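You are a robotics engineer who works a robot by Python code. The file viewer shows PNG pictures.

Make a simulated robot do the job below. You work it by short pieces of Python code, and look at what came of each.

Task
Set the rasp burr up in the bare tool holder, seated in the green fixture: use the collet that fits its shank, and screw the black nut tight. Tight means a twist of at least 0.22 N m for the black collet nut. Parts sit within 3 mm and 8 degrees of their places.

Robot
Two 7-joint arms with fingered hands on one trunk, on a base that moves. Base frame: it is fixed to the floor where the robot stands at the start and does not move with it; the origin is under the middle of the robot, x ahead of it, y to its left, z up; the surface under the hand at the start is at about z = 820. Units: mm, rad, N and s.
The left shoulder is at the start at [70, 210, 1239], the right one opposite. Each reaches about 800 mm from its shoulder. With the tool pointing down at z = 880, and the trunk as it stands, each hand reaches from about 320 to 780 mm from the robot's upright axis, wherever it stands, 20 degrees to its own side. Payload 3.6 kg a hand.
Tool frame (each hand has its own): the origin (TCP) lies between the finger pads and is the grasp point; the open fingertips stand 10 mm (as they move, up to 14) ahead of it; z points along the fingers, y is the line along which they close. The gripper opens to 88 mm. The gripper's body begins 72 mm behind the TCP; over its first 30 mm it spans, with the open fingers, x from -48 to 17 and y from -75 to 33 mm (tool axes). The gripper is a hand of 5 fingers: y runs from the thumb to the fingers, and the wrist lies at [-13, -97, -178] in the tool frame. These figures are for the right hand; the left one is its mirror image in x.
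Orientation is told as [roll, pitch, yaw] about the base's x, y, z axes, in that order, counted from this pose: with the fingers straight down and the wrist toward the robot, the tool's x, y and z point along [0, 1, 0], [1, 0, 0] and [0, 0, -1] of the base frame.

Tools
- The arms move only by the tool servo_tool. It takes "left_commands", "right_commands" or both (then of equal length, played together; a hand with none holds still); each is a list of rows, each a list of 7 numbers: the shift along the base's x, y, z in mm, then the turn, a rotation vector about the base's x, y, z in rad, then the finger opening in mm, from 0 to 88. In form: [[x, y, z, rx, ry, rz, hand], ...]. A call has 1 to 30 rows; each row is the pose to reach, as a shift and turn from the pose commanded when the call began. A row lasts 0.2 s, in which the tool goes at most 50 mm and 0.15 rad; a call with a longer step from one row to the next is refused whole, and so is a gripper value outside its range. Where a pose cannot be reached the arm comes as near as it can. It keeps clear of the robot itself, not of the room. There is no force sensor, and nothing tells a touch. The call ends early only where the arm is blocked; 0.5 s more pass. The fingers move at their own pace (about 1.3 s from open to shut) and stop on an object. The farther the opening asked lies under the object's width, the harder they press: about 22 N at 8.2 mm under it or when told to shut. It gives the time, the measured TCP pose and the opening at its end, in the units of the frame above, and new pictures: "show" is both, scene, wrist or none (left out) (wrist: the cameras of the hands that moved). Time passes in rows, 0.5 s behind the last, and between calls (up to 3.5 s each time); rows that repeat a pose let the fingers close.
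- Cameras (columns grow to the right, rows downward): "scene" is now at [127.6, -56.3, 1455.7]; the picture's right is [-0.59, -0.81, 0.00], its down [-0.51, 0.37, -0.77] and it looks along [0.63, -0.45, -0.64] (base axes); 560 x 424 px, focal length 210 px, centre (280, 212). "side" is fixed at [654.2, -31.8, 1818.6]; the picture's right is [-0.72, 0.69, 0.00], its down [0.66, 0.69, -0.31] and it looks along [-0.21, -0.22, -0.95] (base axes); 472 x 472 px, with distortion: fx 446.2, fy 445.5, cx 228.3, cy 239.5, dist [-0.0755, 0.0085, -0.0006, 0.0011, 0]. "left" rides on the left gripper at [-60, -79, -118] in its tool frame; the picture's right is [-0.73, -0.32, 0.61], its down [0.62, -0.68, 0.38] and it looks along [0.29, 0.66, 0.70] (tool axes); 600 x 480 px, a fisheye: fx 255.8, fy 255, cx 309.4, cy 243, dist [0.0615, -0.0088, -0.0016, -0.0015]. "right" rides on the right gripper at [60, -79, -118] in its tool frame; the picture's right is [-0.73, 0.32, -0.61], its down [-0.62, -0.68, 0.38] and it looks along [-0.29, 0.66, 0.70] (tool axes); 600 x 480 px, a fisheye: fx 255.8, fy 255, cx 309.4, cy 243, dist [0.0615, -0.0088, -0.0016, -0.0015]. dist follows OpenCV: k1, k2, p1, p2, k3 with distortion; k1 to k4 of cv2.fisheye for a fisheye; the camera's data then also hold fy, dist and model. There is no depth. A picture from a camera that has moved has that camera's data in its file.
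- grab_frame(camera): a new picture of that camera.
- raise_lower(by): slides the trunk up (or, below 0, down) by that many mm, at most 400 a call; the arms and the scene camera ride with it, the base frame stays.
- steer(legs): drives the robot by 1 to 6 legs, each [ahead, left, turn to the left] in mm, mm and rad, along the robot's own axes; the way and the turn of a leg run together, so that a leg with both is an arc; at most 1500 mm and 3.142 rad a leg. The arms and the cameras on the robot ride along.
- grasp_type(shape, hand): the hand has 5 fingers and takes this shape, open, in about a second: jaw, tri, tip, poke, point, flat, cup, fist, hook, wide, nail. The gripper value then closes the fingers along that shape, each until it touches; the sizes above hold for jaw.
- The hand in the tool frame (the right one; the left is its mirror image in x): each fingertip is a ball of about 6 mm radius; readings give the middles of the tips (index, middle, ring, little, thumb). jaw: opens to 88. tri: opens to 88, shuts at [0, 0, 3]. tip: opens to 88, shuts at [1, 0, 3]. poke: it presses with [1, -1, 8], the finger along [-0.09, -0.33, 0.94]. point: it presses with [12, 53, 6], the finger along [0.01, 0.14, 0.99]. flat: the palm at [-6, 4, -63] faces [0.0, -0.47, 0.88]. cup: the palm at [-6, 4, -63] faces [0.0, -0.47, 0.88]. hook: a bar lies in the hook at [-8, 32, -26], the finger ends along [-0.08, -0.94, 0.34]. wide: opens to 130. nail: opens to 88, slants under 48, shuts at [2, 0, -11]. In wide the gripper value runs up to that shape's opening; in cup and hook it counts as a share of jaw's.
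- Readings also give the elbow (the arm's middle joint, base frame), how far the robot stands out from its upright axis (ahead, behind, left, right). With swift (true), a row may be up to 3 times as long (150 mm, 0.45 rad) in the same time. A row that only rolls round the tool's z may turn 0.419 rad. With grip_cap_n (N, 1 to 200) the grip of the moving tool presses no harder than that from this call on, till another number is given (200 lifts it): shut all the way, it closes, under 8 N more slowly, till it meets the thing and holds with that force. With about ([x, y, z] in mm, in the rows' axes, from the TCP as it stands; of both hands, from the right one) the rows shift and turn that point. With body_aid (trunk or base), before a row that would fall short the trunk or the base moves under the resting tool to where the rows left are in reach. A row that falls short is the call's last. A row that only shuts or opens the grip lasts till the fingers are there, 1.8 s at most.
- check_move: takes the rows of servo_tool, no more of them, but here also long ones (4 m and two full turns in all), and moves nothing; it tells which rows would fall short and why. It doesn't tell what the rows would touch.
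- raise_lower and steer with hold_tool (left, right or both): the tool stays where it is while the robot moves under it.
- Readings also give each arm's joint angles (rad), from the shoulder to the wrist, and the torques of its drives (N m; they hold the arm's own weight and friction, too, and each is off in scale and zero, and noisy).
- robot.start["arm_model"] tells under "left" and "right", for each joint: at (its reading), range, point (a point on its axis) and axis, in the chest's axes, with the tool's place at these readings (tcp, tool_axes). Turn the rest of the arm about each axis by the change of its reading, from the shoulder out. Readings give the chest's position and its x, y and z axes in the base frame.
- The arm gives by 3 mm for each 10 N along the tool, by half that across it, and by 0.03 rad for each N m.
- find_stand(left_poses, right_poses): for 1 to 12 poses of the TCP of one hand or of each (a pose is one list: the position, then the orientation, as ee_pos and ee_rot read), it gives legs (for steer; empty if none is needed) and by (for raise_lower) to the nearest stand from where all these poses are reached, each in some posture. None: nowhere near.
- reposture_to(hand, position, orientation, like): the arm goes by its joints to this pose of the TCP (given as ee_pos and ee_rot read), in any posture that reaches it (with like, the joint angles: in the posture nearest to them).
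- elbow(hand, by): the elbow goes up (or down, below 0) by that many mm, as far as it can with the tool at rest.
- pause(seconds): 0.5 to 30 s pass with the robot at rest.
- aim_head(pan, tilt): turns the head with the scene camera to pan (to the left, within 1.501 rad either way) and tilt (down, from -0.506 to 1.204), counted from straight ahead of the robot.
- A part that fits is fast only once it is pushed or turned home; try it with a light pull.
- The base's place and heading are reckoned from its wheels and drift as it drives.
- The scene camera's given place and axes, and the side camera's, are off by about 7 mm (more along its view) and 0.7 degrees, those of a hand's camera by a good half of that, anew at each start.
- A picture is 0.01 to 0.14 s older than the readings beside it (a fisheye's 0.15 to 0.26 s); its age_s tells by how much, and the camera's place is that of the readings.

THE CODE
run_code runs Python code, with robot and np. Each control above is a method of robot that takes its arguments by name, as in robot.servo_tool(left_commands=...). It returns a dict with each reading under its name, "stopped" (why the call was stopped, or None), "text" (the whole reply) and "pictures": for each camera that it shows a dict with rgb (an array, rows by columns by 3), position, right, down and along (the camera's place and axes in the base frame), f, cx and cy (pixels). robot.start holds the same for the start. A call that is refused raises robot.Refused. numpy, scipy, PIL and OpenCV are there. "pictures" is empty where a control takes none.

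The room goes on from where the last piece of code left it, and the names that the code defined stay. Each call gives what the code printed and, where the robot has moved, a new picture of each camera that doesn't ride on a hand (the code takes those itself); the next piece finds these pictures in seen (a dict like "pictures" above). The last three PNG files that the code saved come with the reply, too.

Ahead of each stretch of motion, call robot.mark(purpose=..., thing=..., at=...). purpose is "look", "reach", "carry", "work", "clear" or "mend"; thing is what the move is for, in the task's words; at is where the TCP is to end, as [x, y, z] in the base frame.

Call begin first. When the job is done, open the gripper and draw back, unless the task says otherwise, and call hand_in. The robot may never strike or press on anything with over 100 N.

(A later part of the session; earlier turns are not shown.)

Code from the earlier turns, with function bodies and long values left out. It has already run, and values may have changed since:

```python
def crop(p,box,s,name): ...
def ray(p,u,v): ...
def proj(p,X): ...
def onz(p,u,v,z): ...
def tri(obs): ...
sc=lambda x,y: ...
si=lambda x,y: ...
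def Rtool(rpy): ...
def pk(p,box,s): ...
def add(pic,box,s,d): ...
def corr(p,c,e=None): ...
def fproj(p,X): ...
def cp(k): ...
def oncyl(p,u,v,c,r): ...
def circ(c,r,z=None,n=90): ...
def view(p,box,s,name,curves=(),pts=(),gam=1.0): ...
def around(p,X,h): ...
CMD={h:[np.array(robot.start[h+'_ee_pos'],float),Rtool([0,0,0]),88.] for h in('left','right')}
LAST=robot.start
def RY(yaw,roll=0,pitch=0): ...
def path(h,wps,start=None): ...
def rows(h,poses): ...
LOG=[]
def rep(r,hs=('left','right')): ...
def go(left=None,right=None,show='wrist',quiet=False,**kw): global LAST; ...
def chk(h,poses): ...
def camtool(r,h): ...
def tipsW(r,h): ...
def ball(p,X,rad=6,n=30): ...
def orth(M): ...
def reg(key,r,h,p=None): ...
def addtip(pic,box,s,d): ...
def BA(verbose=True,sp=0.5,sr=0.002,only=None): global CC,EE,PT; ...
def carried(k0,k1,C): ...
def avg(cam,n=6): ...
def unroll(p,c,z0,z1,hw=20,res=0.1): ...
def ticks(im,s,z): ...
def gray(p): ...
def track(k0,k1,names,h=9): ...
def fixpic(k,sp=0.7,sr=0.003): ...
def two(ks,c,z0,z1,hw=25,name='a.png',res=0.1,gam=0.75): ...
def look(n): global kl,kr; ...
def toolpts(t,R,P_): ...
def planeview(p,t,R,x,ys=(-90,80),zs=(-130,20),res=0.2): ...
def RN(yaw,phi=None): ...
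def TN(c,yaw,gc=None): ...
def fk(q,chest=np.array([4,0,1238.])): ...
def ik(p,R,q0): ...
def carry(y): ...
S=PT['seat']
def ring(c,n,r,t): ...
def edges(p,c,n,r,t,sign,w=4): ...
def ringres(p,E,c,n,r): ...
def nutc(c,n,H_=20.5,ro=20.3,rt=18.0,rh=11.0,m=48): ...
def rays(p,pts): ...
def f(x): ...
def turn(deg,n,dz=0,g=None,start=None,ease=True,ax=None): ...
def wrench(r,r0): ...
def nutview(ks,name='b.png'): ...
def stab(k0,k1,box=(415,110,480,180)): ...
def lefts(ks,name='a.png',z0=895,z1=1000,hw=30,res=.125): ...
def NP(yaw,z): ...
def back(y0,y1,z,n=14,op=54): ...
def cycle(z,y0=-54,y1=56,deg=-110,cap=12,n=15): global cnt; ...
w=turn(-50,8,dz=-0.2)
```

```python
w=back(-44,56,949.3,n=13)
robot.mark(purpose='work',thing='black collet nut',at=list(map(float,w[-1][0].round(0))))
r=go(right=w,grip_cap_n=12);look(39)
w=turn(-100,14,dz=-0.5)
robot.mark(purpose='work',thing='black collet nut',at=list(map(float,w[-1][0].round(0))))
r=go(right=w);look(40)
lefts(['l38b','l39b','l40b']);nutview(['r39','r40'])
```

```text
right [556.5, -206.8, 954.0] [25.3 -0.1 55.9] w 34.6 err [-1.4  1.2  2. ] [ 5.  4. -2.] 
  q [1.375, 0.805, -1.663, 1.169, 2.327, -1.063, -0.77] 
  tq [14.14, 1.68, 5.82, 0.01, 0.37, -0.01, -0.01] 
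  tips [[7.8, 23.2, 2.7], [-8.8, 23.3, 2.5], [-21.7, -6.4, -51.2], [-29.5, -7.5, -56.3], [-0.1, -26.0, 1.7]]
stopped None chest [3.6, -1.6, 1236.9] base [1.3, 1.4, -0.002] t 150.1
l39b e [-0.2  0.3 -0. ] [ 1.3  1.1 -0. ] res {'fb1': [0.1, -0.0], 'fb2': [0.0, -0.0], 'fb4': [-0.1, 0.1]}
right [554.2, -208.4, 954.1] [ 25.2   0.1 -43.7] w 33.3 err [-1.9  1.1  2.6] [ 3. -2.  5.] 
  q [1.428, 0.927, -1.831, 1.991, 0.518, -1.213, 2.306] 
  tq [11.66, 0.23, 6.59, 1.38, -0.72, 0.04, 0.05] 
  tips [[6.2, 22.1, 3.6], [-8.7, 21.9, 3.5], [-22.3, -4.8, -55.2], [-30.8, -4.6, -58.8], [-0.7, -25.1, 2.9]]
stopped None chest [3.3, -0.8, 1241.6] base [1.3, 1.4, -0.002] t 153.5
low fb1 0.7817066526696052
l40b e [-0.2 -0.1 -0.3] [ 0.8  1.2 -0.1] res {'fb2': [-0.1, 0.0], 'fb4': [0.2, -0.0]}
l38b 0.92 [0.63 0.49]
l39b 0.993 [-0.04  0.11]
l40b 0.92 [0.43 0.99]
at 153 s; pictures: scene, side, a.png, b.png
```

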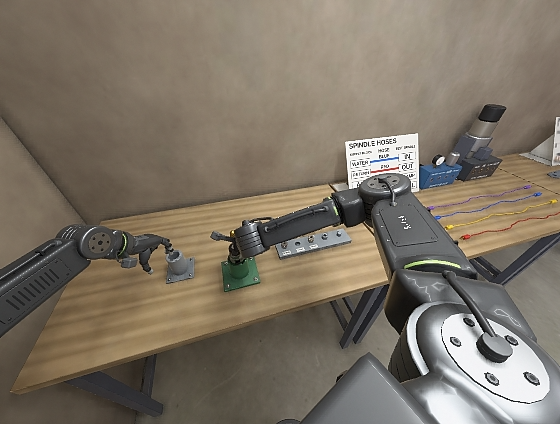

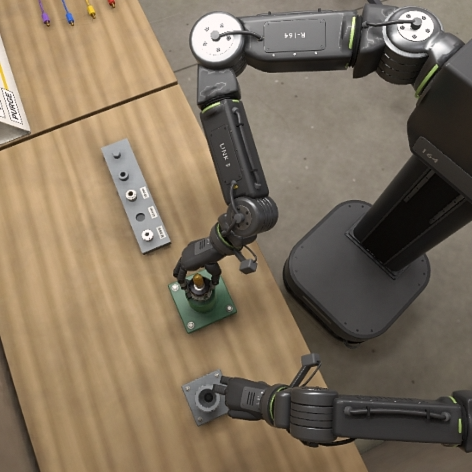

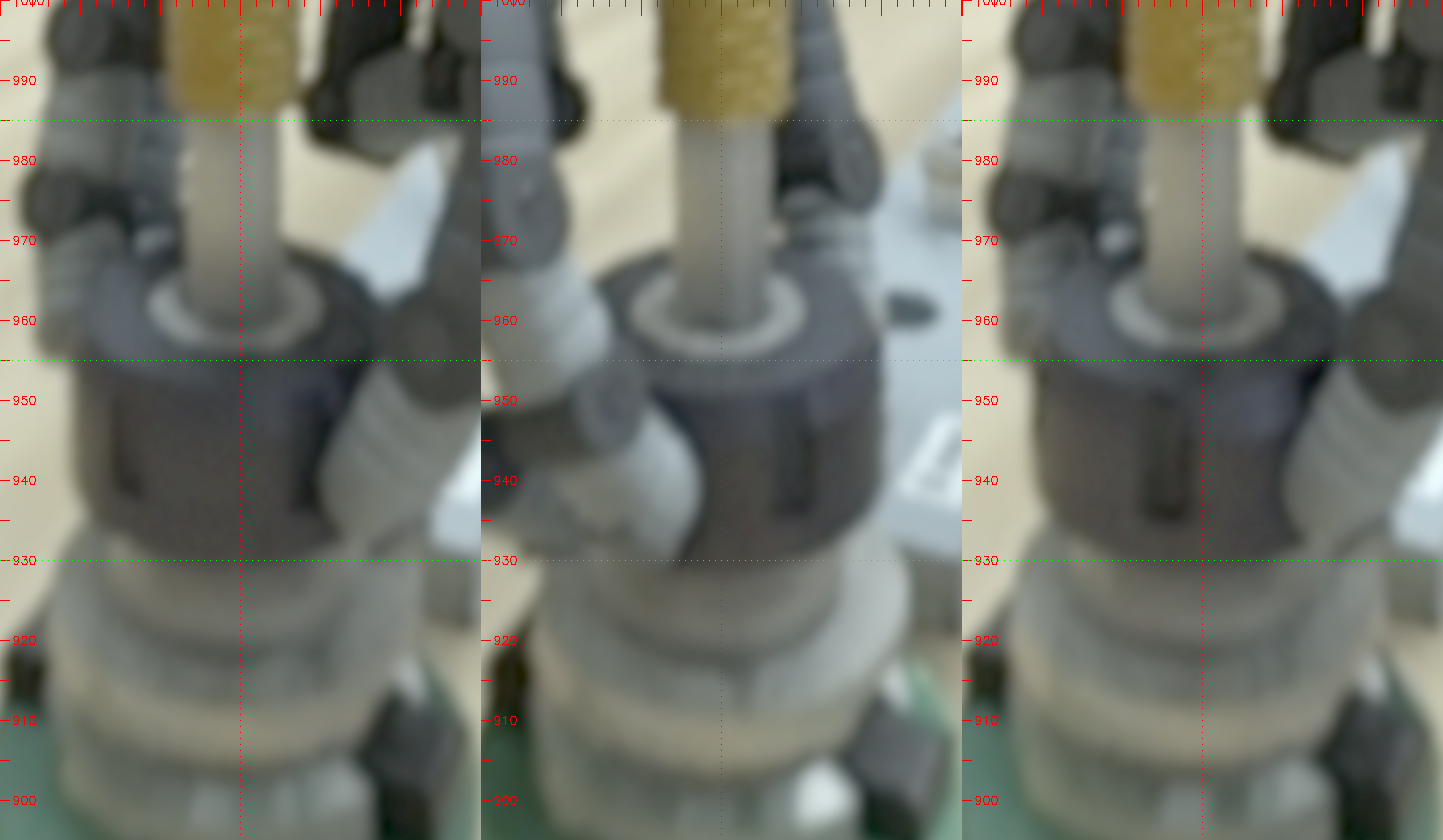

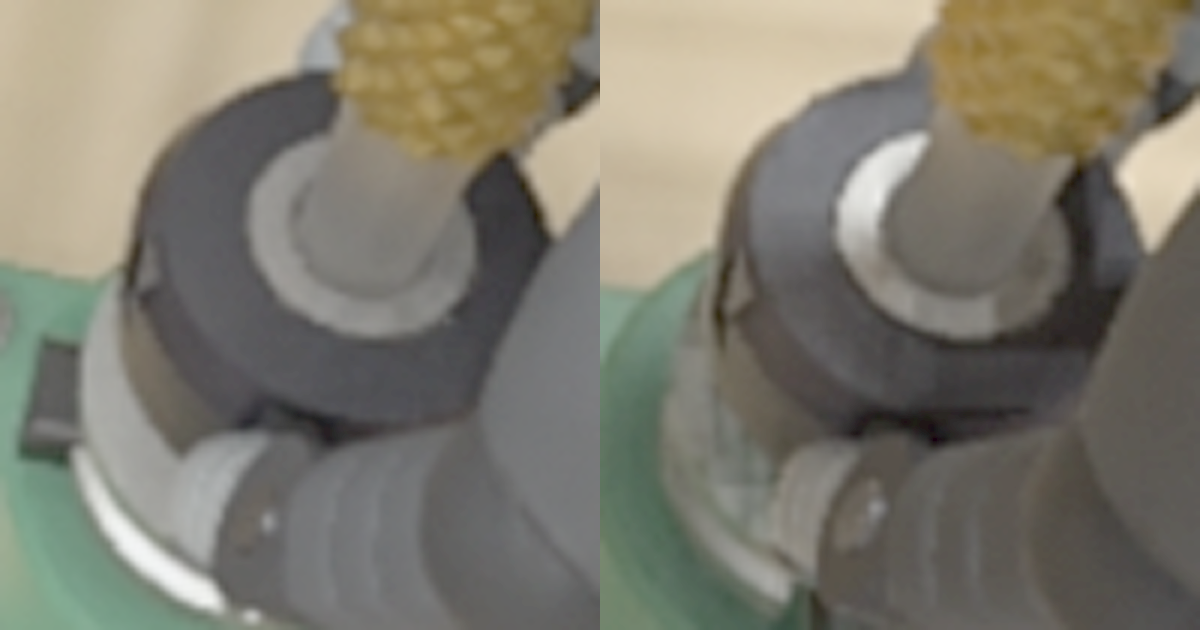

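```python
w=back(-44,56,948.9,n=13)
robot.mark(purpose='work',thing='black collet nut',at=list(map(float,w[-1][0].round(0))))
r=go(right=w,grip_cap_n=12);look(41)
w=turn(-50,8,dz=-0.3)
robot.mark(purpose='work',thing='black collet nut',at=list(map(float,w[-1][0].round(0))))
r=go(right=w);look(42)
lefts(['l37b','l41b','l42b']);nutview(['r41','r42'])
```

```text
right [555.2, -208.0, 952.9] [25.4 -0.2 55.9] w 35.1 err [-2.7  0.   1.3] [ 7.  5. -1.] 
  q [1.339, 0.801, -1.614, 1.161, 2.293, -1.073, -0.764] 
  tq [13.4, 1.58, 5.93, 0.08, 0.53, 0.12, -0.08] 
  tips [[7.3, 23.1, 2.7], [-6.9, 24.8, 4.1], [-21.0, -4.9, -49.0], [-29.6, -7.4, -52.9], [-0.1, -23.6, 1.4]]
stopped None chest [4.9, -0.9, 1242.4] base [1.3, 1.4, -0.002] t 158.7
low fb2 0.8828690530419593
l41b e [-0.1  0.3 -0.2] [2.2 0.8 0.3] res {'fb1': [0.0, -0.0], 'fb4': [-0.0, 0.1]}
right [555.1, -208.5, 952.7] [25.  -0.1  6. ] w 33.0 err [-2.2  0.7  1.4] [ 1. -2. -1.] 
  q [1.656, 1.018, -2.105, 1.763, 1.26, -0.36, 1.0] 
  tq [9.69, 0.7, 4.89, 0.25, -0.1, -0.07, -0.11] 
  tips [[7.7, 22.8, 4.1], [-6.9, 22.9, 3.4], [-20.6, -5.7, -53.8], [-31.2, -6.1, -59.3], [0.4, -25.0, 3.3]]
stopped None chest [3.4, -0.4, 1241.2] base [1.3, 1.4, -0.002] t 160.9
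l42b e [-0.1 -0.  -0.3] [1.  1.1 0.3] res {'fb1': [-0.0, 0.0], 'fb2': [-0.1, 0.0], 'fb4': [0.2, -0.0]}
l37b 0.989 [0.14 0.13]
l41b 0.993 [-0.04  0.03]
l42b 0.988 [0.03 0.05]
at 161 s; pictures: scene, side, a.png, b.png
```

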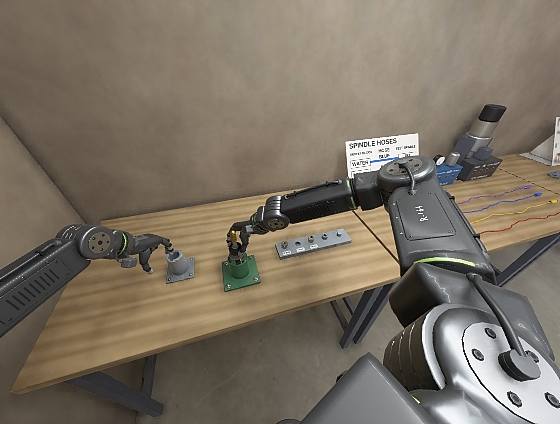

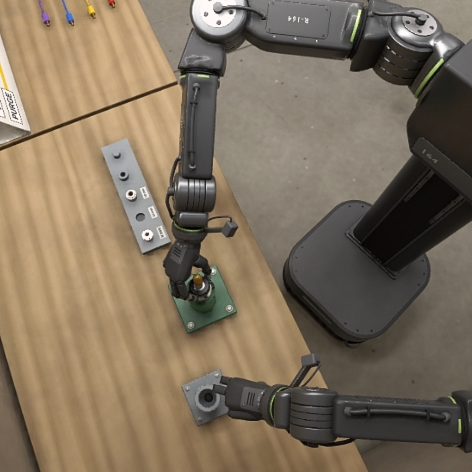

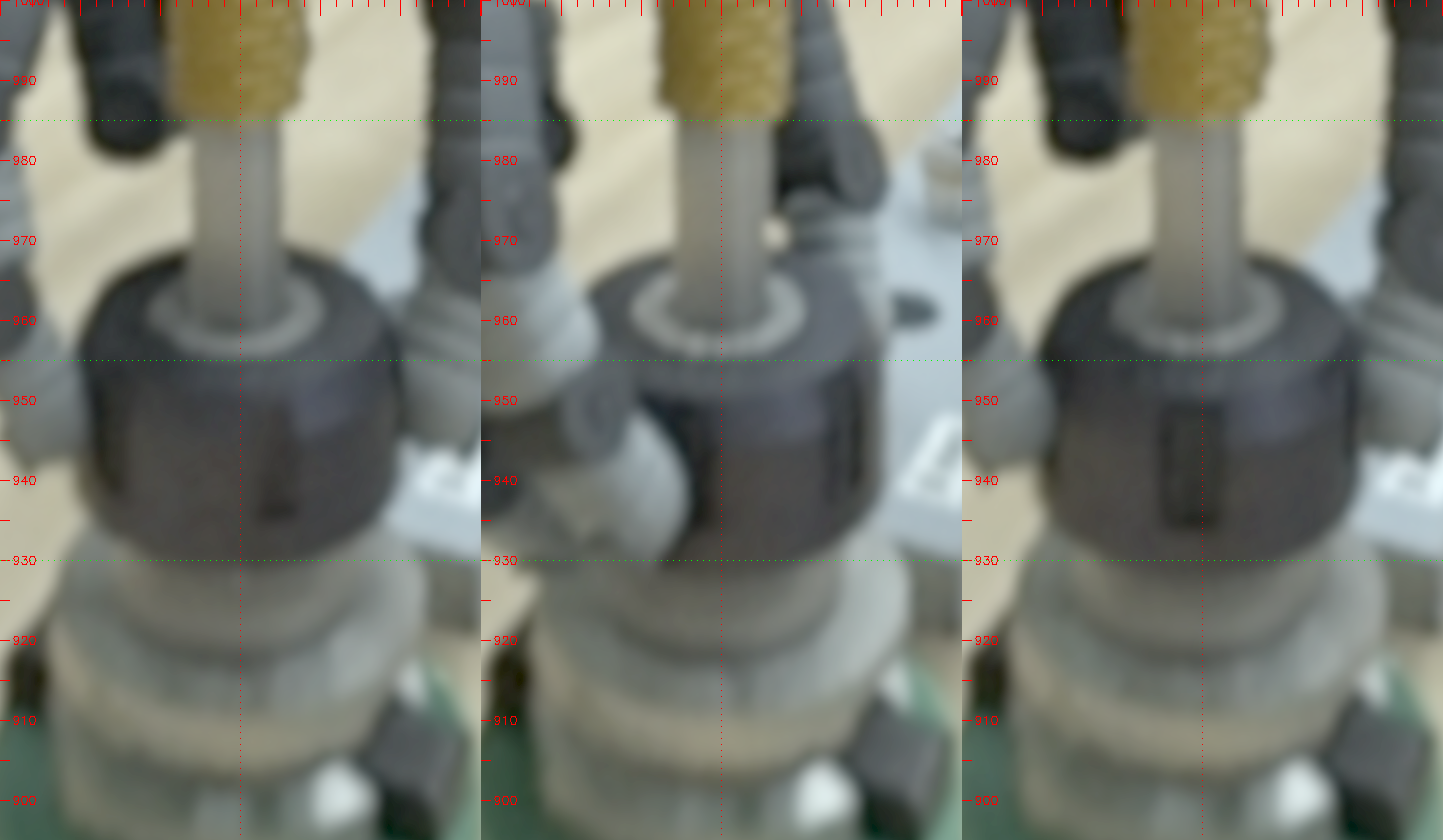

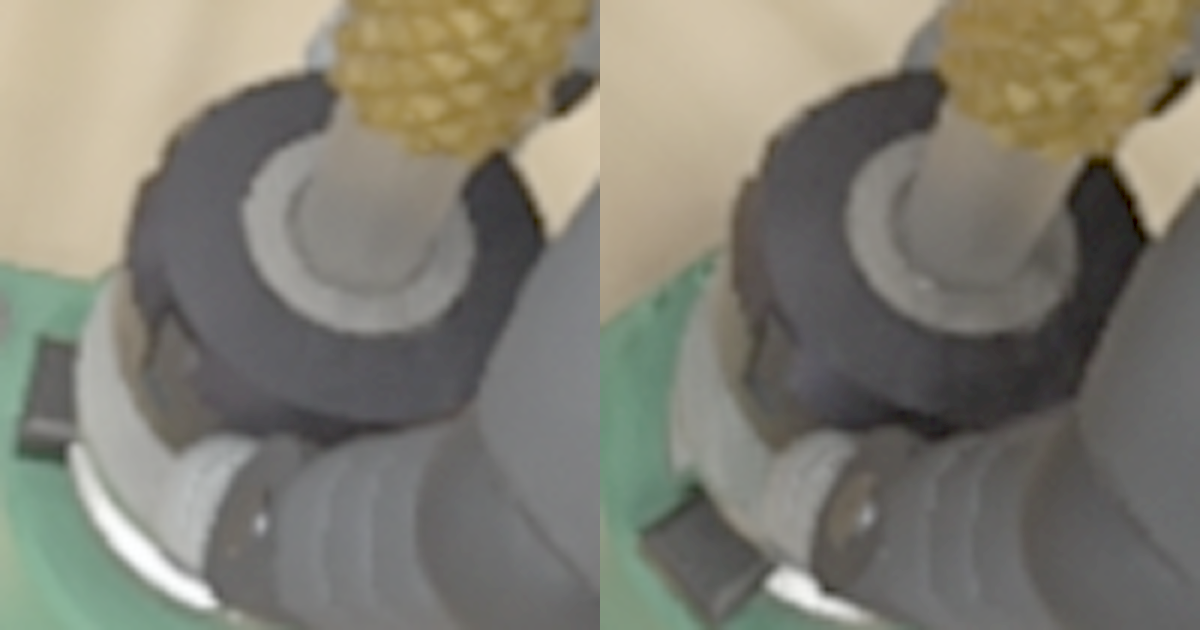

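```python
w=turn(-50,8,dz=-0.2)
robot.mark(purpose='work',thing='black collet nut',at=list(map(float,w[-1][0].round(0))))
r=go(right=w);look(43)
lefts(['l41b','l42b','l43b']);nutview(['r42','r43'])
```

```text
right [551.3, -212.3, 954.1] [ 25.2  -0.1 -43.8] w 32.1 err [-4.8 -2.8  3. ] [ 1. -3.  4.] 
  q [1.391, 0.941, -1.784, 1.998, 0.515, -1.225, 2.278] 
  tq [11.46, -2.14, 7.41, 0.96, -1.02, 1.09, 0.32] 
  tips [[7.9, 22.7, 3.4], [-7.9, 19.6, 2.7], [-21.1, -3.8, -54.9], [-30.9, -5.4, -59.8], [-3.7, -21.7, 2.0]]
stopped None chest [3.1, -2.4, 1238.6] base [1.2, 1.3, -0.002] t 163.1
low fb1 0.602504932098814
l43b e [-0.4 -0.2 -0.7] [ 1.9  2.2 -0.7] res {'fb2': [-0.2, 0.1], 'fb4': [0.3, -0.1]}
l41b 0.993 [-0.04  0.03]
l42b 0.988 [0.03 0.05]
l43b 0.91 [0.07 2.01]
at 163 s; pictures: scene, side, a.png, b.png
```

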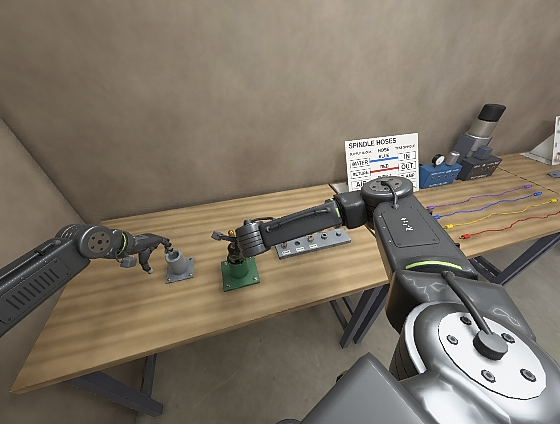

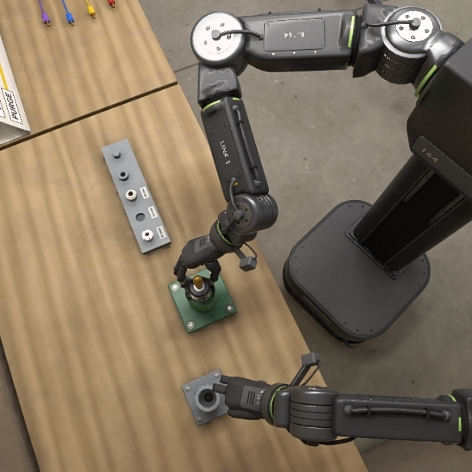

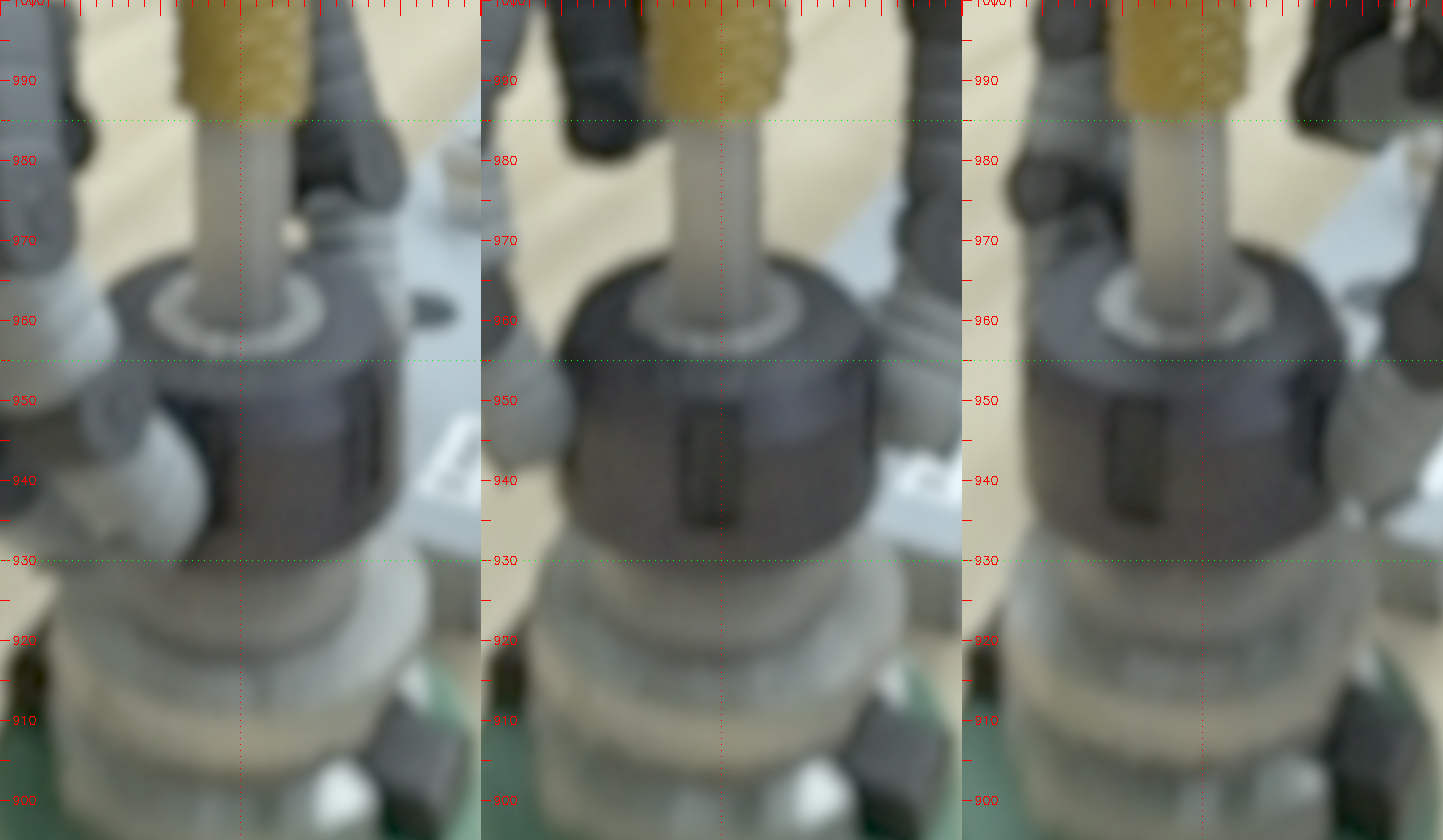

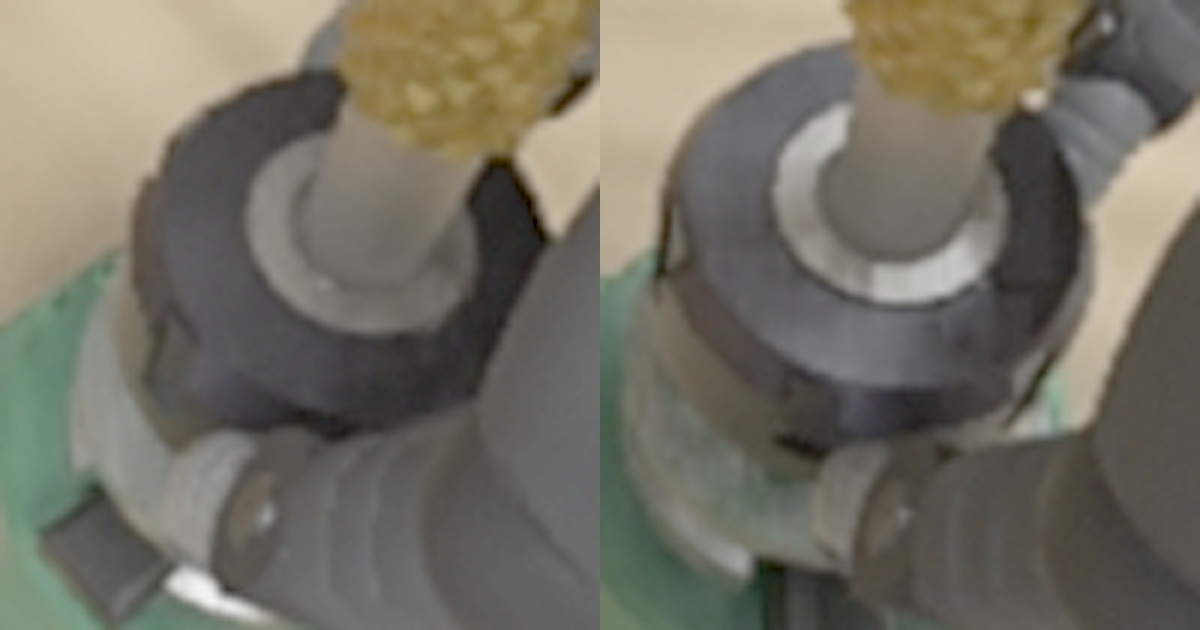

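```python
same=[(i,L[1]) for i,L in enumerate(LOG) if abs(np.degrees(L[1]['right_ee_rot'][2])+44)<1.5]
for i,rr in same: print(i,rr['right_joint torques'],rr['right_joint angles'])
for i,rr in same[:-1]: print(i,'wrench on the nut (F, M)',wrench(LAST,rr).round(2))
print('free vs free',wrench(same[0][1],same[1][1]).round(2),wrench(same[2][1],same[1][1]).round(2))
q=np.array(LAST['right_joint angles']);p,R,pts,axs=fk(q);c=np.array([S[0],S[1],955.])
J=np.hstack([np.cross(axs,(c-pts)/1000),axs]);print(J.round(3))
w_=1/np.array([.4,.4,.3,.3,.06,.06,.03]);print('sd',np.sqrt(np.diag(np.linalg.inv((J*w_[:,None]).T@(J*w_[:,None])))))
view(cp('r43'),(100,170,400,470),3.6,'a.png',gam=.6);
```

```text
43 [8.86, 1.53, 4.2, 1.58, 0.2, -0.21, -0.13] [1.398, 0.929, -1.794, 1.991, 0.511, -1.227, 2.286]
46 [11.77, 0.9, 5.87, 0.91, -0.56, -0.11, -0.04] [1.417, 0.934, -1.801, 2.0, 0.532, -1.225, 2.285]
48 [11.66, 0.23, 6.59, 1.38, -0.72, 0.04, 0.05] [1.428, 0.927, -1.831, 1.991, 0.518, -1.213, 2.306]
51 [11.46, -2.14, 7.41, 0.96, -1.02, 1.09, 0.32] [1.391, 0.941, -1.784, 1.998, 0.515, -1.225, 2.278]
43 wrench on the nut (F, M) [11.38  8.1  -0.92 -0.35 -0.04 -0.5 ]
46 wrench on the nut (F, M) [ 6.98  6.55 -3.82 -0.07 -0.26 -0.31]
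48 wrench on the nut (F, M) [ 7.33  4.76 -4.25  0.08 -0.03 -0.12]
free vs free [-4.37 -1.54 -2.91  0.27 -0.21  0.19] [-0.36  1.83  0.39 -0.15 -0.24 -0.19]
[[ 0.284  0.001  0.484  0.    -1.     0.002]
 [ 0.001 -0.527  0.001 -0.177 -0.002 -0.984]
 [ 0.229  0.115  0.392  0.58  -0.808 -0.103]
 [-0.247  0.348  0.043  0.341  0.126  0.932]
 [-0.134  0.03  -0.117  0.433  0.858 -0.275]
 [ 0.023  0.203  0.016  0.708 -0.135  0.693]
 [ 0.025  0.008  0.021  0.672 -0.175 -0.72 ]]
sd [1.413 1.103 0.914 0.183 0.212 0.163]
at 163 s; pictures: a.png
```

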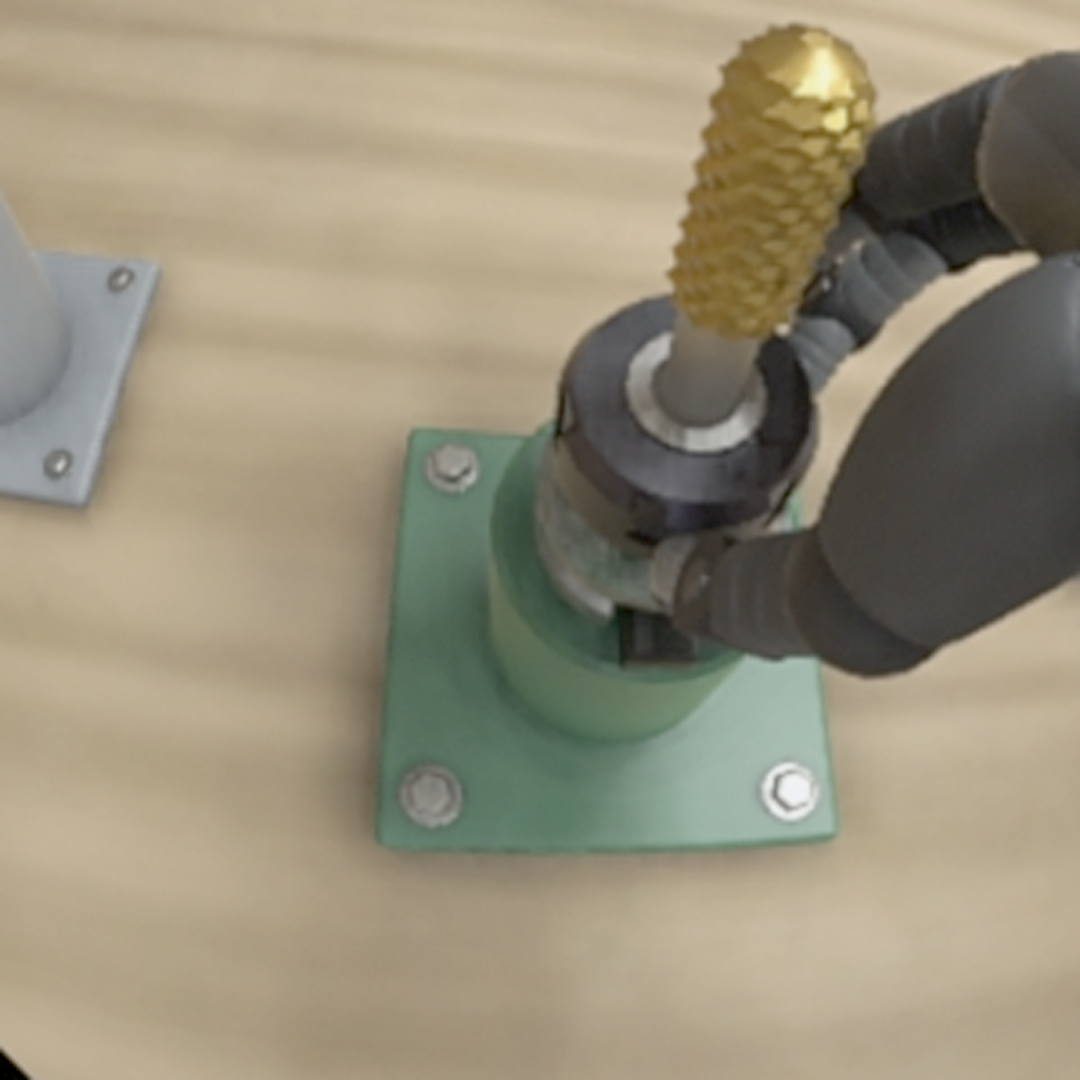

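```python
R43=LAST
w=back(-44,-14,949.0,n=5)
robot.mark(purpose='work',thing='black collet nut',at=list(map(float,w[-1][0].round(0))))
r=go(right=w+[w[-1]],grip_cap_n=200);look(44);R44=LAST
w=turn(-30,7,dz=0)
robot.mark(purpose='work',thing='black collet nut',at=list(map(float,w[-1][0].round(0))))
r=go(right=w);look(45);R45=LAST
for i,rr in same[:-1]: print(i,'wrench on the nut (F, M)',wrench(LAST,rr).round(2))
lefts(['l43b','l44b','l45b']);nutview(['r44','r45'])
```

```text
right [556.8, -209.6, 952.6] [ 25.4   0.  -14.1] w 31.9 err [-0.1 -0.2  0.9] [ 6. -2. -2.] 
  q [1.477, 1.056, -1.873, 1.909, 0.7, -0.686, 1.712] 
  tq [11.18, 0.52, 5.95, 0.93, -0.21, 0.31, -0.07] 
  tips [[7.8, 24.5, 2.1], [-7.5, 22.6, 2.4], [-21.1, -5.5, -52.7], [-30.5, -6.3, -56.9], [-0.1, -23.1, 1.7]]
stopped None chest [4.6, -2.1, 1238.9] base [1.3, 1.4, -0.002] t 167.1
l44b e [-0.  -0.3 -0.3] [ 0.2 -0.1 -0.2] res {'fb1': [-0.0, -0.0], 'fb2': [-0.1, 0.1], 'fb4': [0.2, -0.1]}
right [552.4, -213.5, 954.2] [ 24.9   0.2 -43.8] w 29.2 err [-3.7 -4.   2.5] [1. 3. 4.] 
  q [1.396, 0.939, -1.782, 1.997, 0.527, -1.227, 2.267] 
  tq [11.16, -2.44, 7.23, 1.57, -0.71, 1.12, 0.29] 
  tips [[7.3, 23.9, 3.5], [-8.1, 20.6, 2.3], [-20.7, -2.9, -55.4], [-31.0, -4.1, -58.8], [-2.2, -20.5, 2.0]]
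stopped None chest [2.2, -3.5, 1237.3] base [1.2, 1.3, -0.002] t 169.1
low fb1 0.8095871305863743
l45b e [-0.2 -0.2 -0.3] [ 0.1  1.5 -0.1] res {'fb2': [-0.2, 0.0], 'fb4': [0.2, -0.0]}
43 wrench on the nut (F, M) [ 9.78  8.83 -0.2  -0.41  0.16 -0.57]
46 wrench on the nut (F, M) [ 5.4   7.26 -3.14 -0.12 -0.07 -0.37]
48 wrench on the nut (F, M) [ 5.77  5.47 -3.57  0.04  0.17 -0.18]
l43b 0.91 [0.07 2.01]
l44b 0.956 [0.27 0.7 ]
l45b 0.91 [0.02 2.28]
at 169 s; pictures: scene, side, a.png, b.png
```

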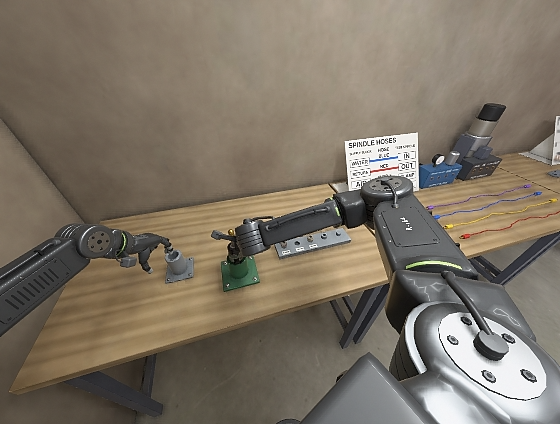

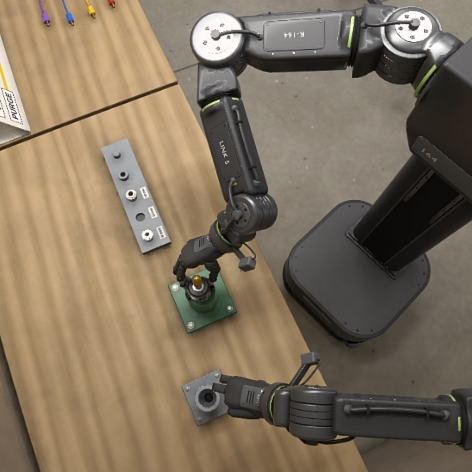

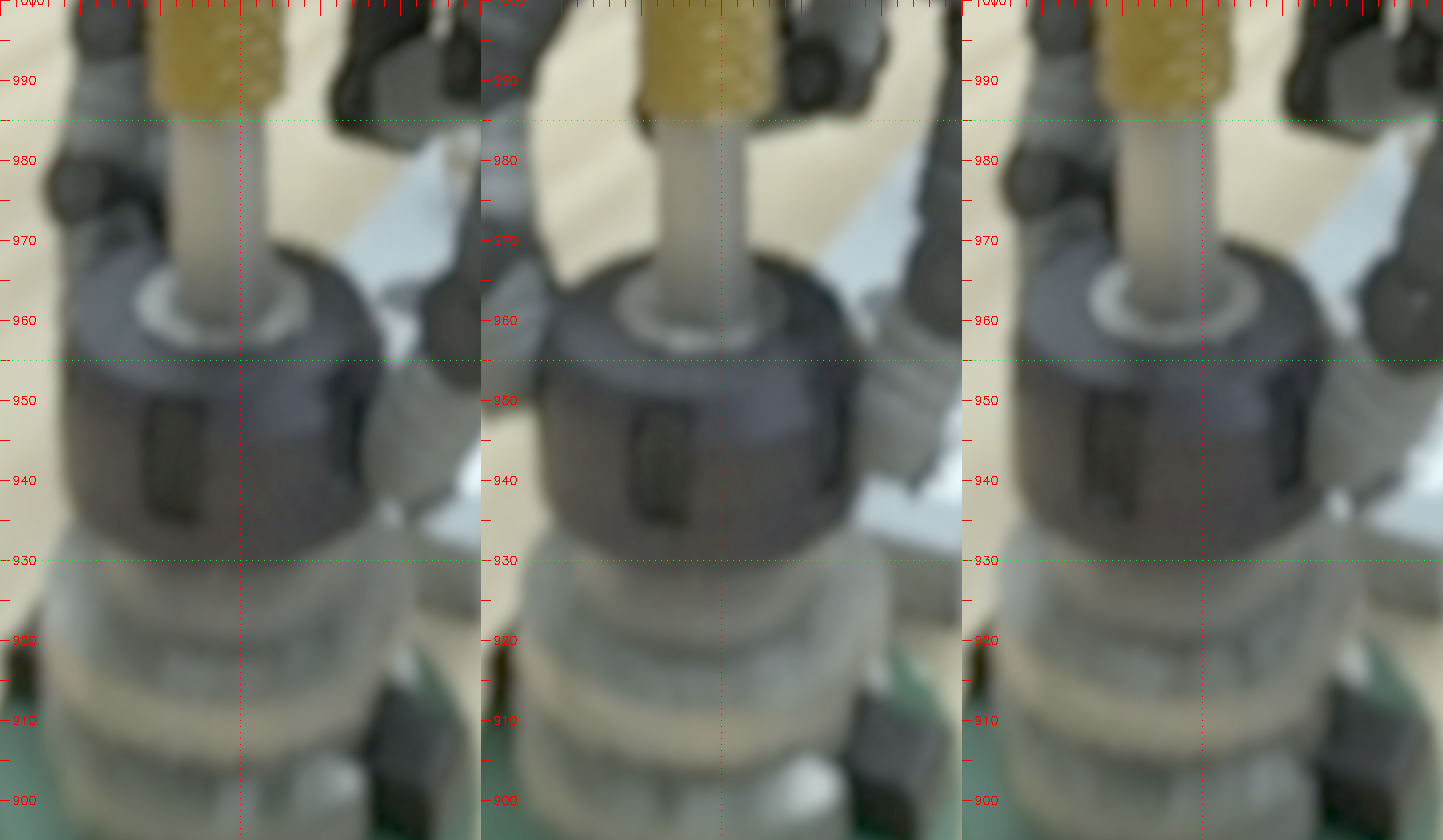

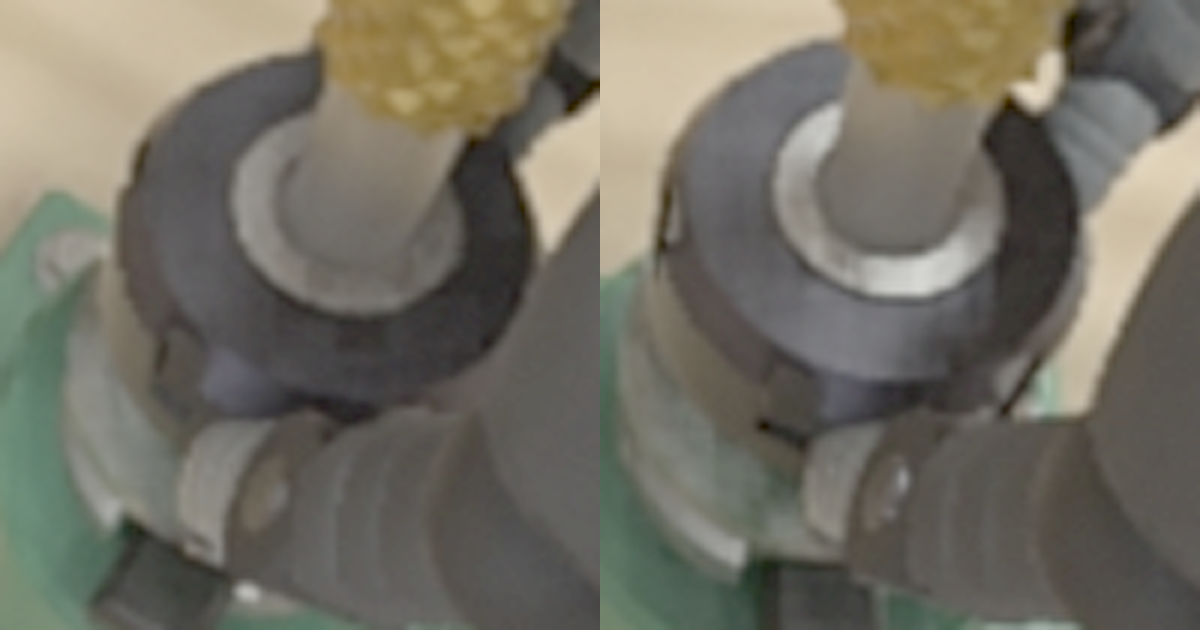

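```python
robot.mark(purpose='clear',thing='black collet nut',at=list(map(float,CMD['right'][0].round(0))))
r=go(right=path('right',[(None,None,54,1)]));look(46);R46=LAST
print('45',wrench(R45,R46).round(2),'43',wrench(R43,R46).round(2))
for i,rr in same[:-1]: print(i,'free stroke vs open',wrench(rr,R46).round(2))
lefts(['l42b','l45b','l46b']);nutview(['r45','r46'])
```

```text
right [554.7, -208.7, 953.2] [ 24.9   0.2 -43.9] w 54.6 err [-1.4  0.8  1.5] [1. 4. 2.] 
  q [1.395, 0.934, -1.78, 1.995, 0.525, -1.23, 2.274] 
  tq [11.24, 1.85, 5.72, 1.26, -0.49, -0.06, -0.02] 
  tips [[6.5, 32.7, 4.4], [-7.7, 34.6, 2.9], [-20.9, -6.4, -48.0], [-29.6, -6.6, -52.3], [0.5, -34.1, 2.0]]
stopped None chest [3.9, -0.3, 1238.3] base [1.3, 1.4, -0.002] t 170.7
low fb1 0.712494129096639
l46b e [-0.3 -0.4 -0. ] [-1.8  1.7 -0.9] res {'fb2': [-0.1, -0.0], 'fb4': [0.1, -0.0]}
45 [ 8.53  9.89 -3.57 -0.6   0.31 -0.75] 43 [10.11  9.18 -4.28 -0.54  0.11 -0.69]
43 free stroke vs open [-1.25  1.09 -3.37 -0.2   0.15 -0.19]
46 free stroke vs open [ 3.11  2.64 -0.42 -0.49  0.38 -0.39]
48 free stroke vs open [ 2.72  4.44 -0.09 -0.62  0.12 -0.57]
l42b 0.988 [0.03 0.05]
l45b 0.91 [0.02 2.28]
l46b 0.916 [0.67 0.87]
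at 171 s; pictures: scene, side, a.png, b.png
```

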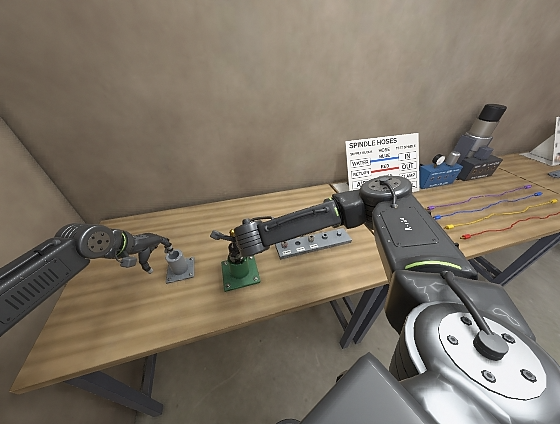

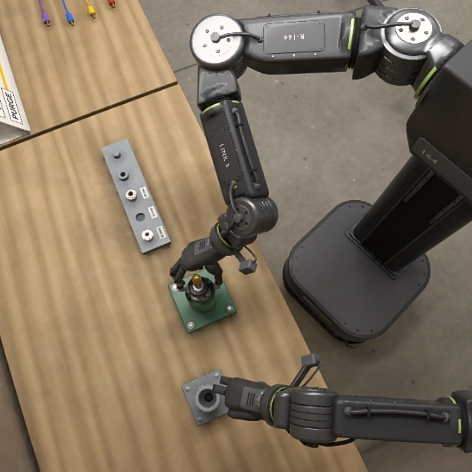

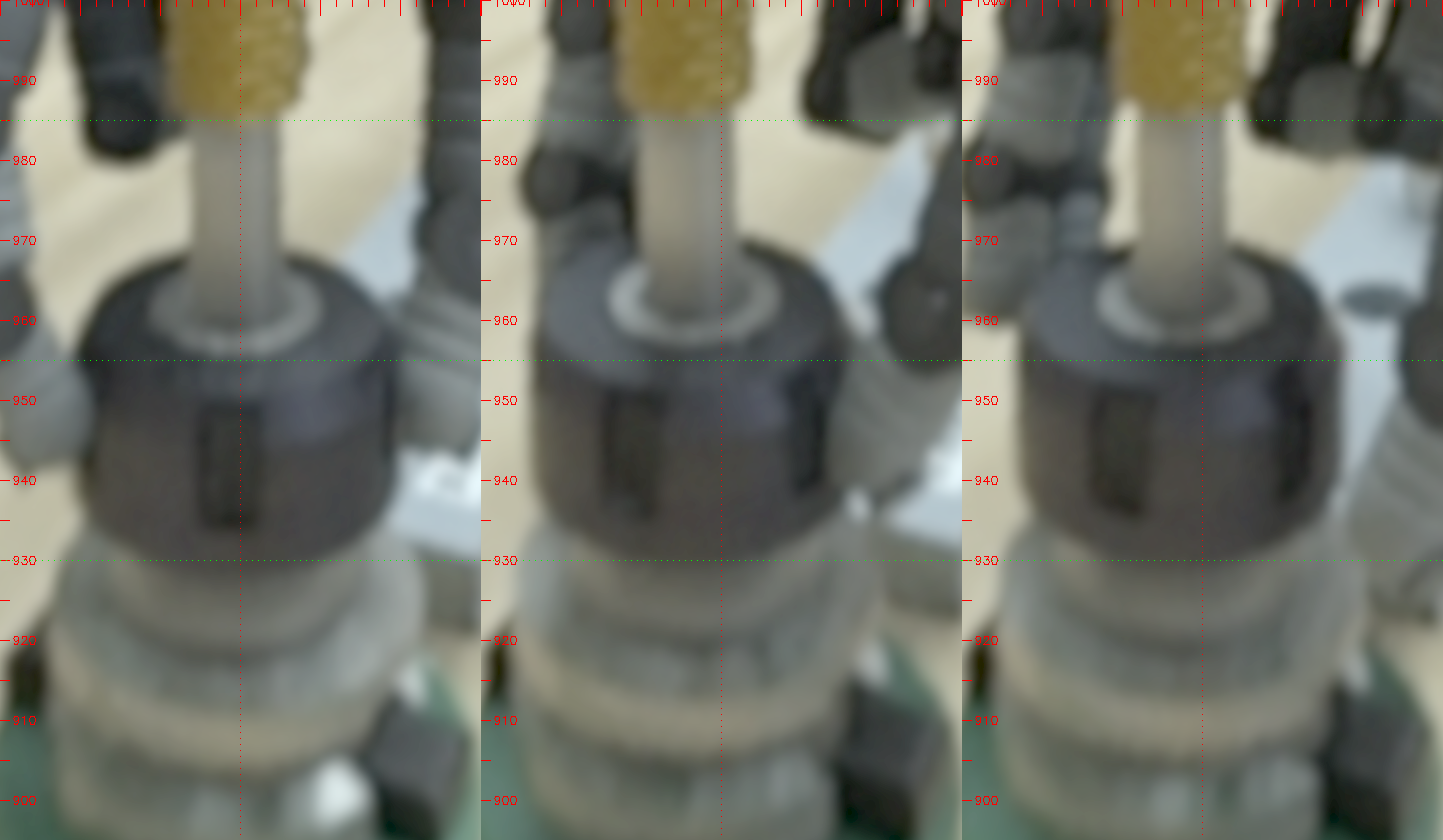

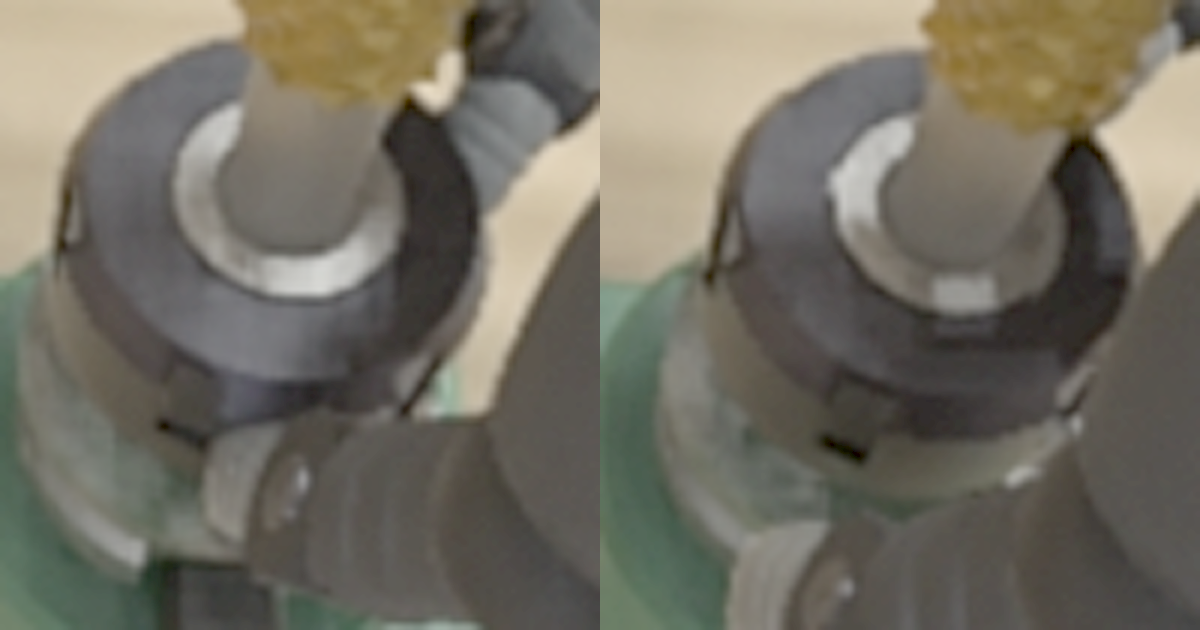

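```python
view(cp('r46'),(100,170,400,470),3.6,'a.png',[circ(PT[k],3,n=12) for k in('fb1','fb2','fb3','fb4','sb1','sb3')],gam=.6)
pS=dict(cp('si0'));pS['rgb']=avg('side',4)['rgb']
view(pS,around(pS,[S[0],S[1],950],34),14,'b.png',[circ(S,20,957,n=24),circ(S,8,1019.5,n=16)],gam=.7)
view(cp('l46b'),(385,0,515,215),5,'c.png',[circ(PT[k],3,n=12) for k in('fb1','fb2','fb4')]+[circ(PT['ftop'],31,n=60)],gam=.7);
```

```text
at 171 s; pictures: a.png, b.png, c.png
```

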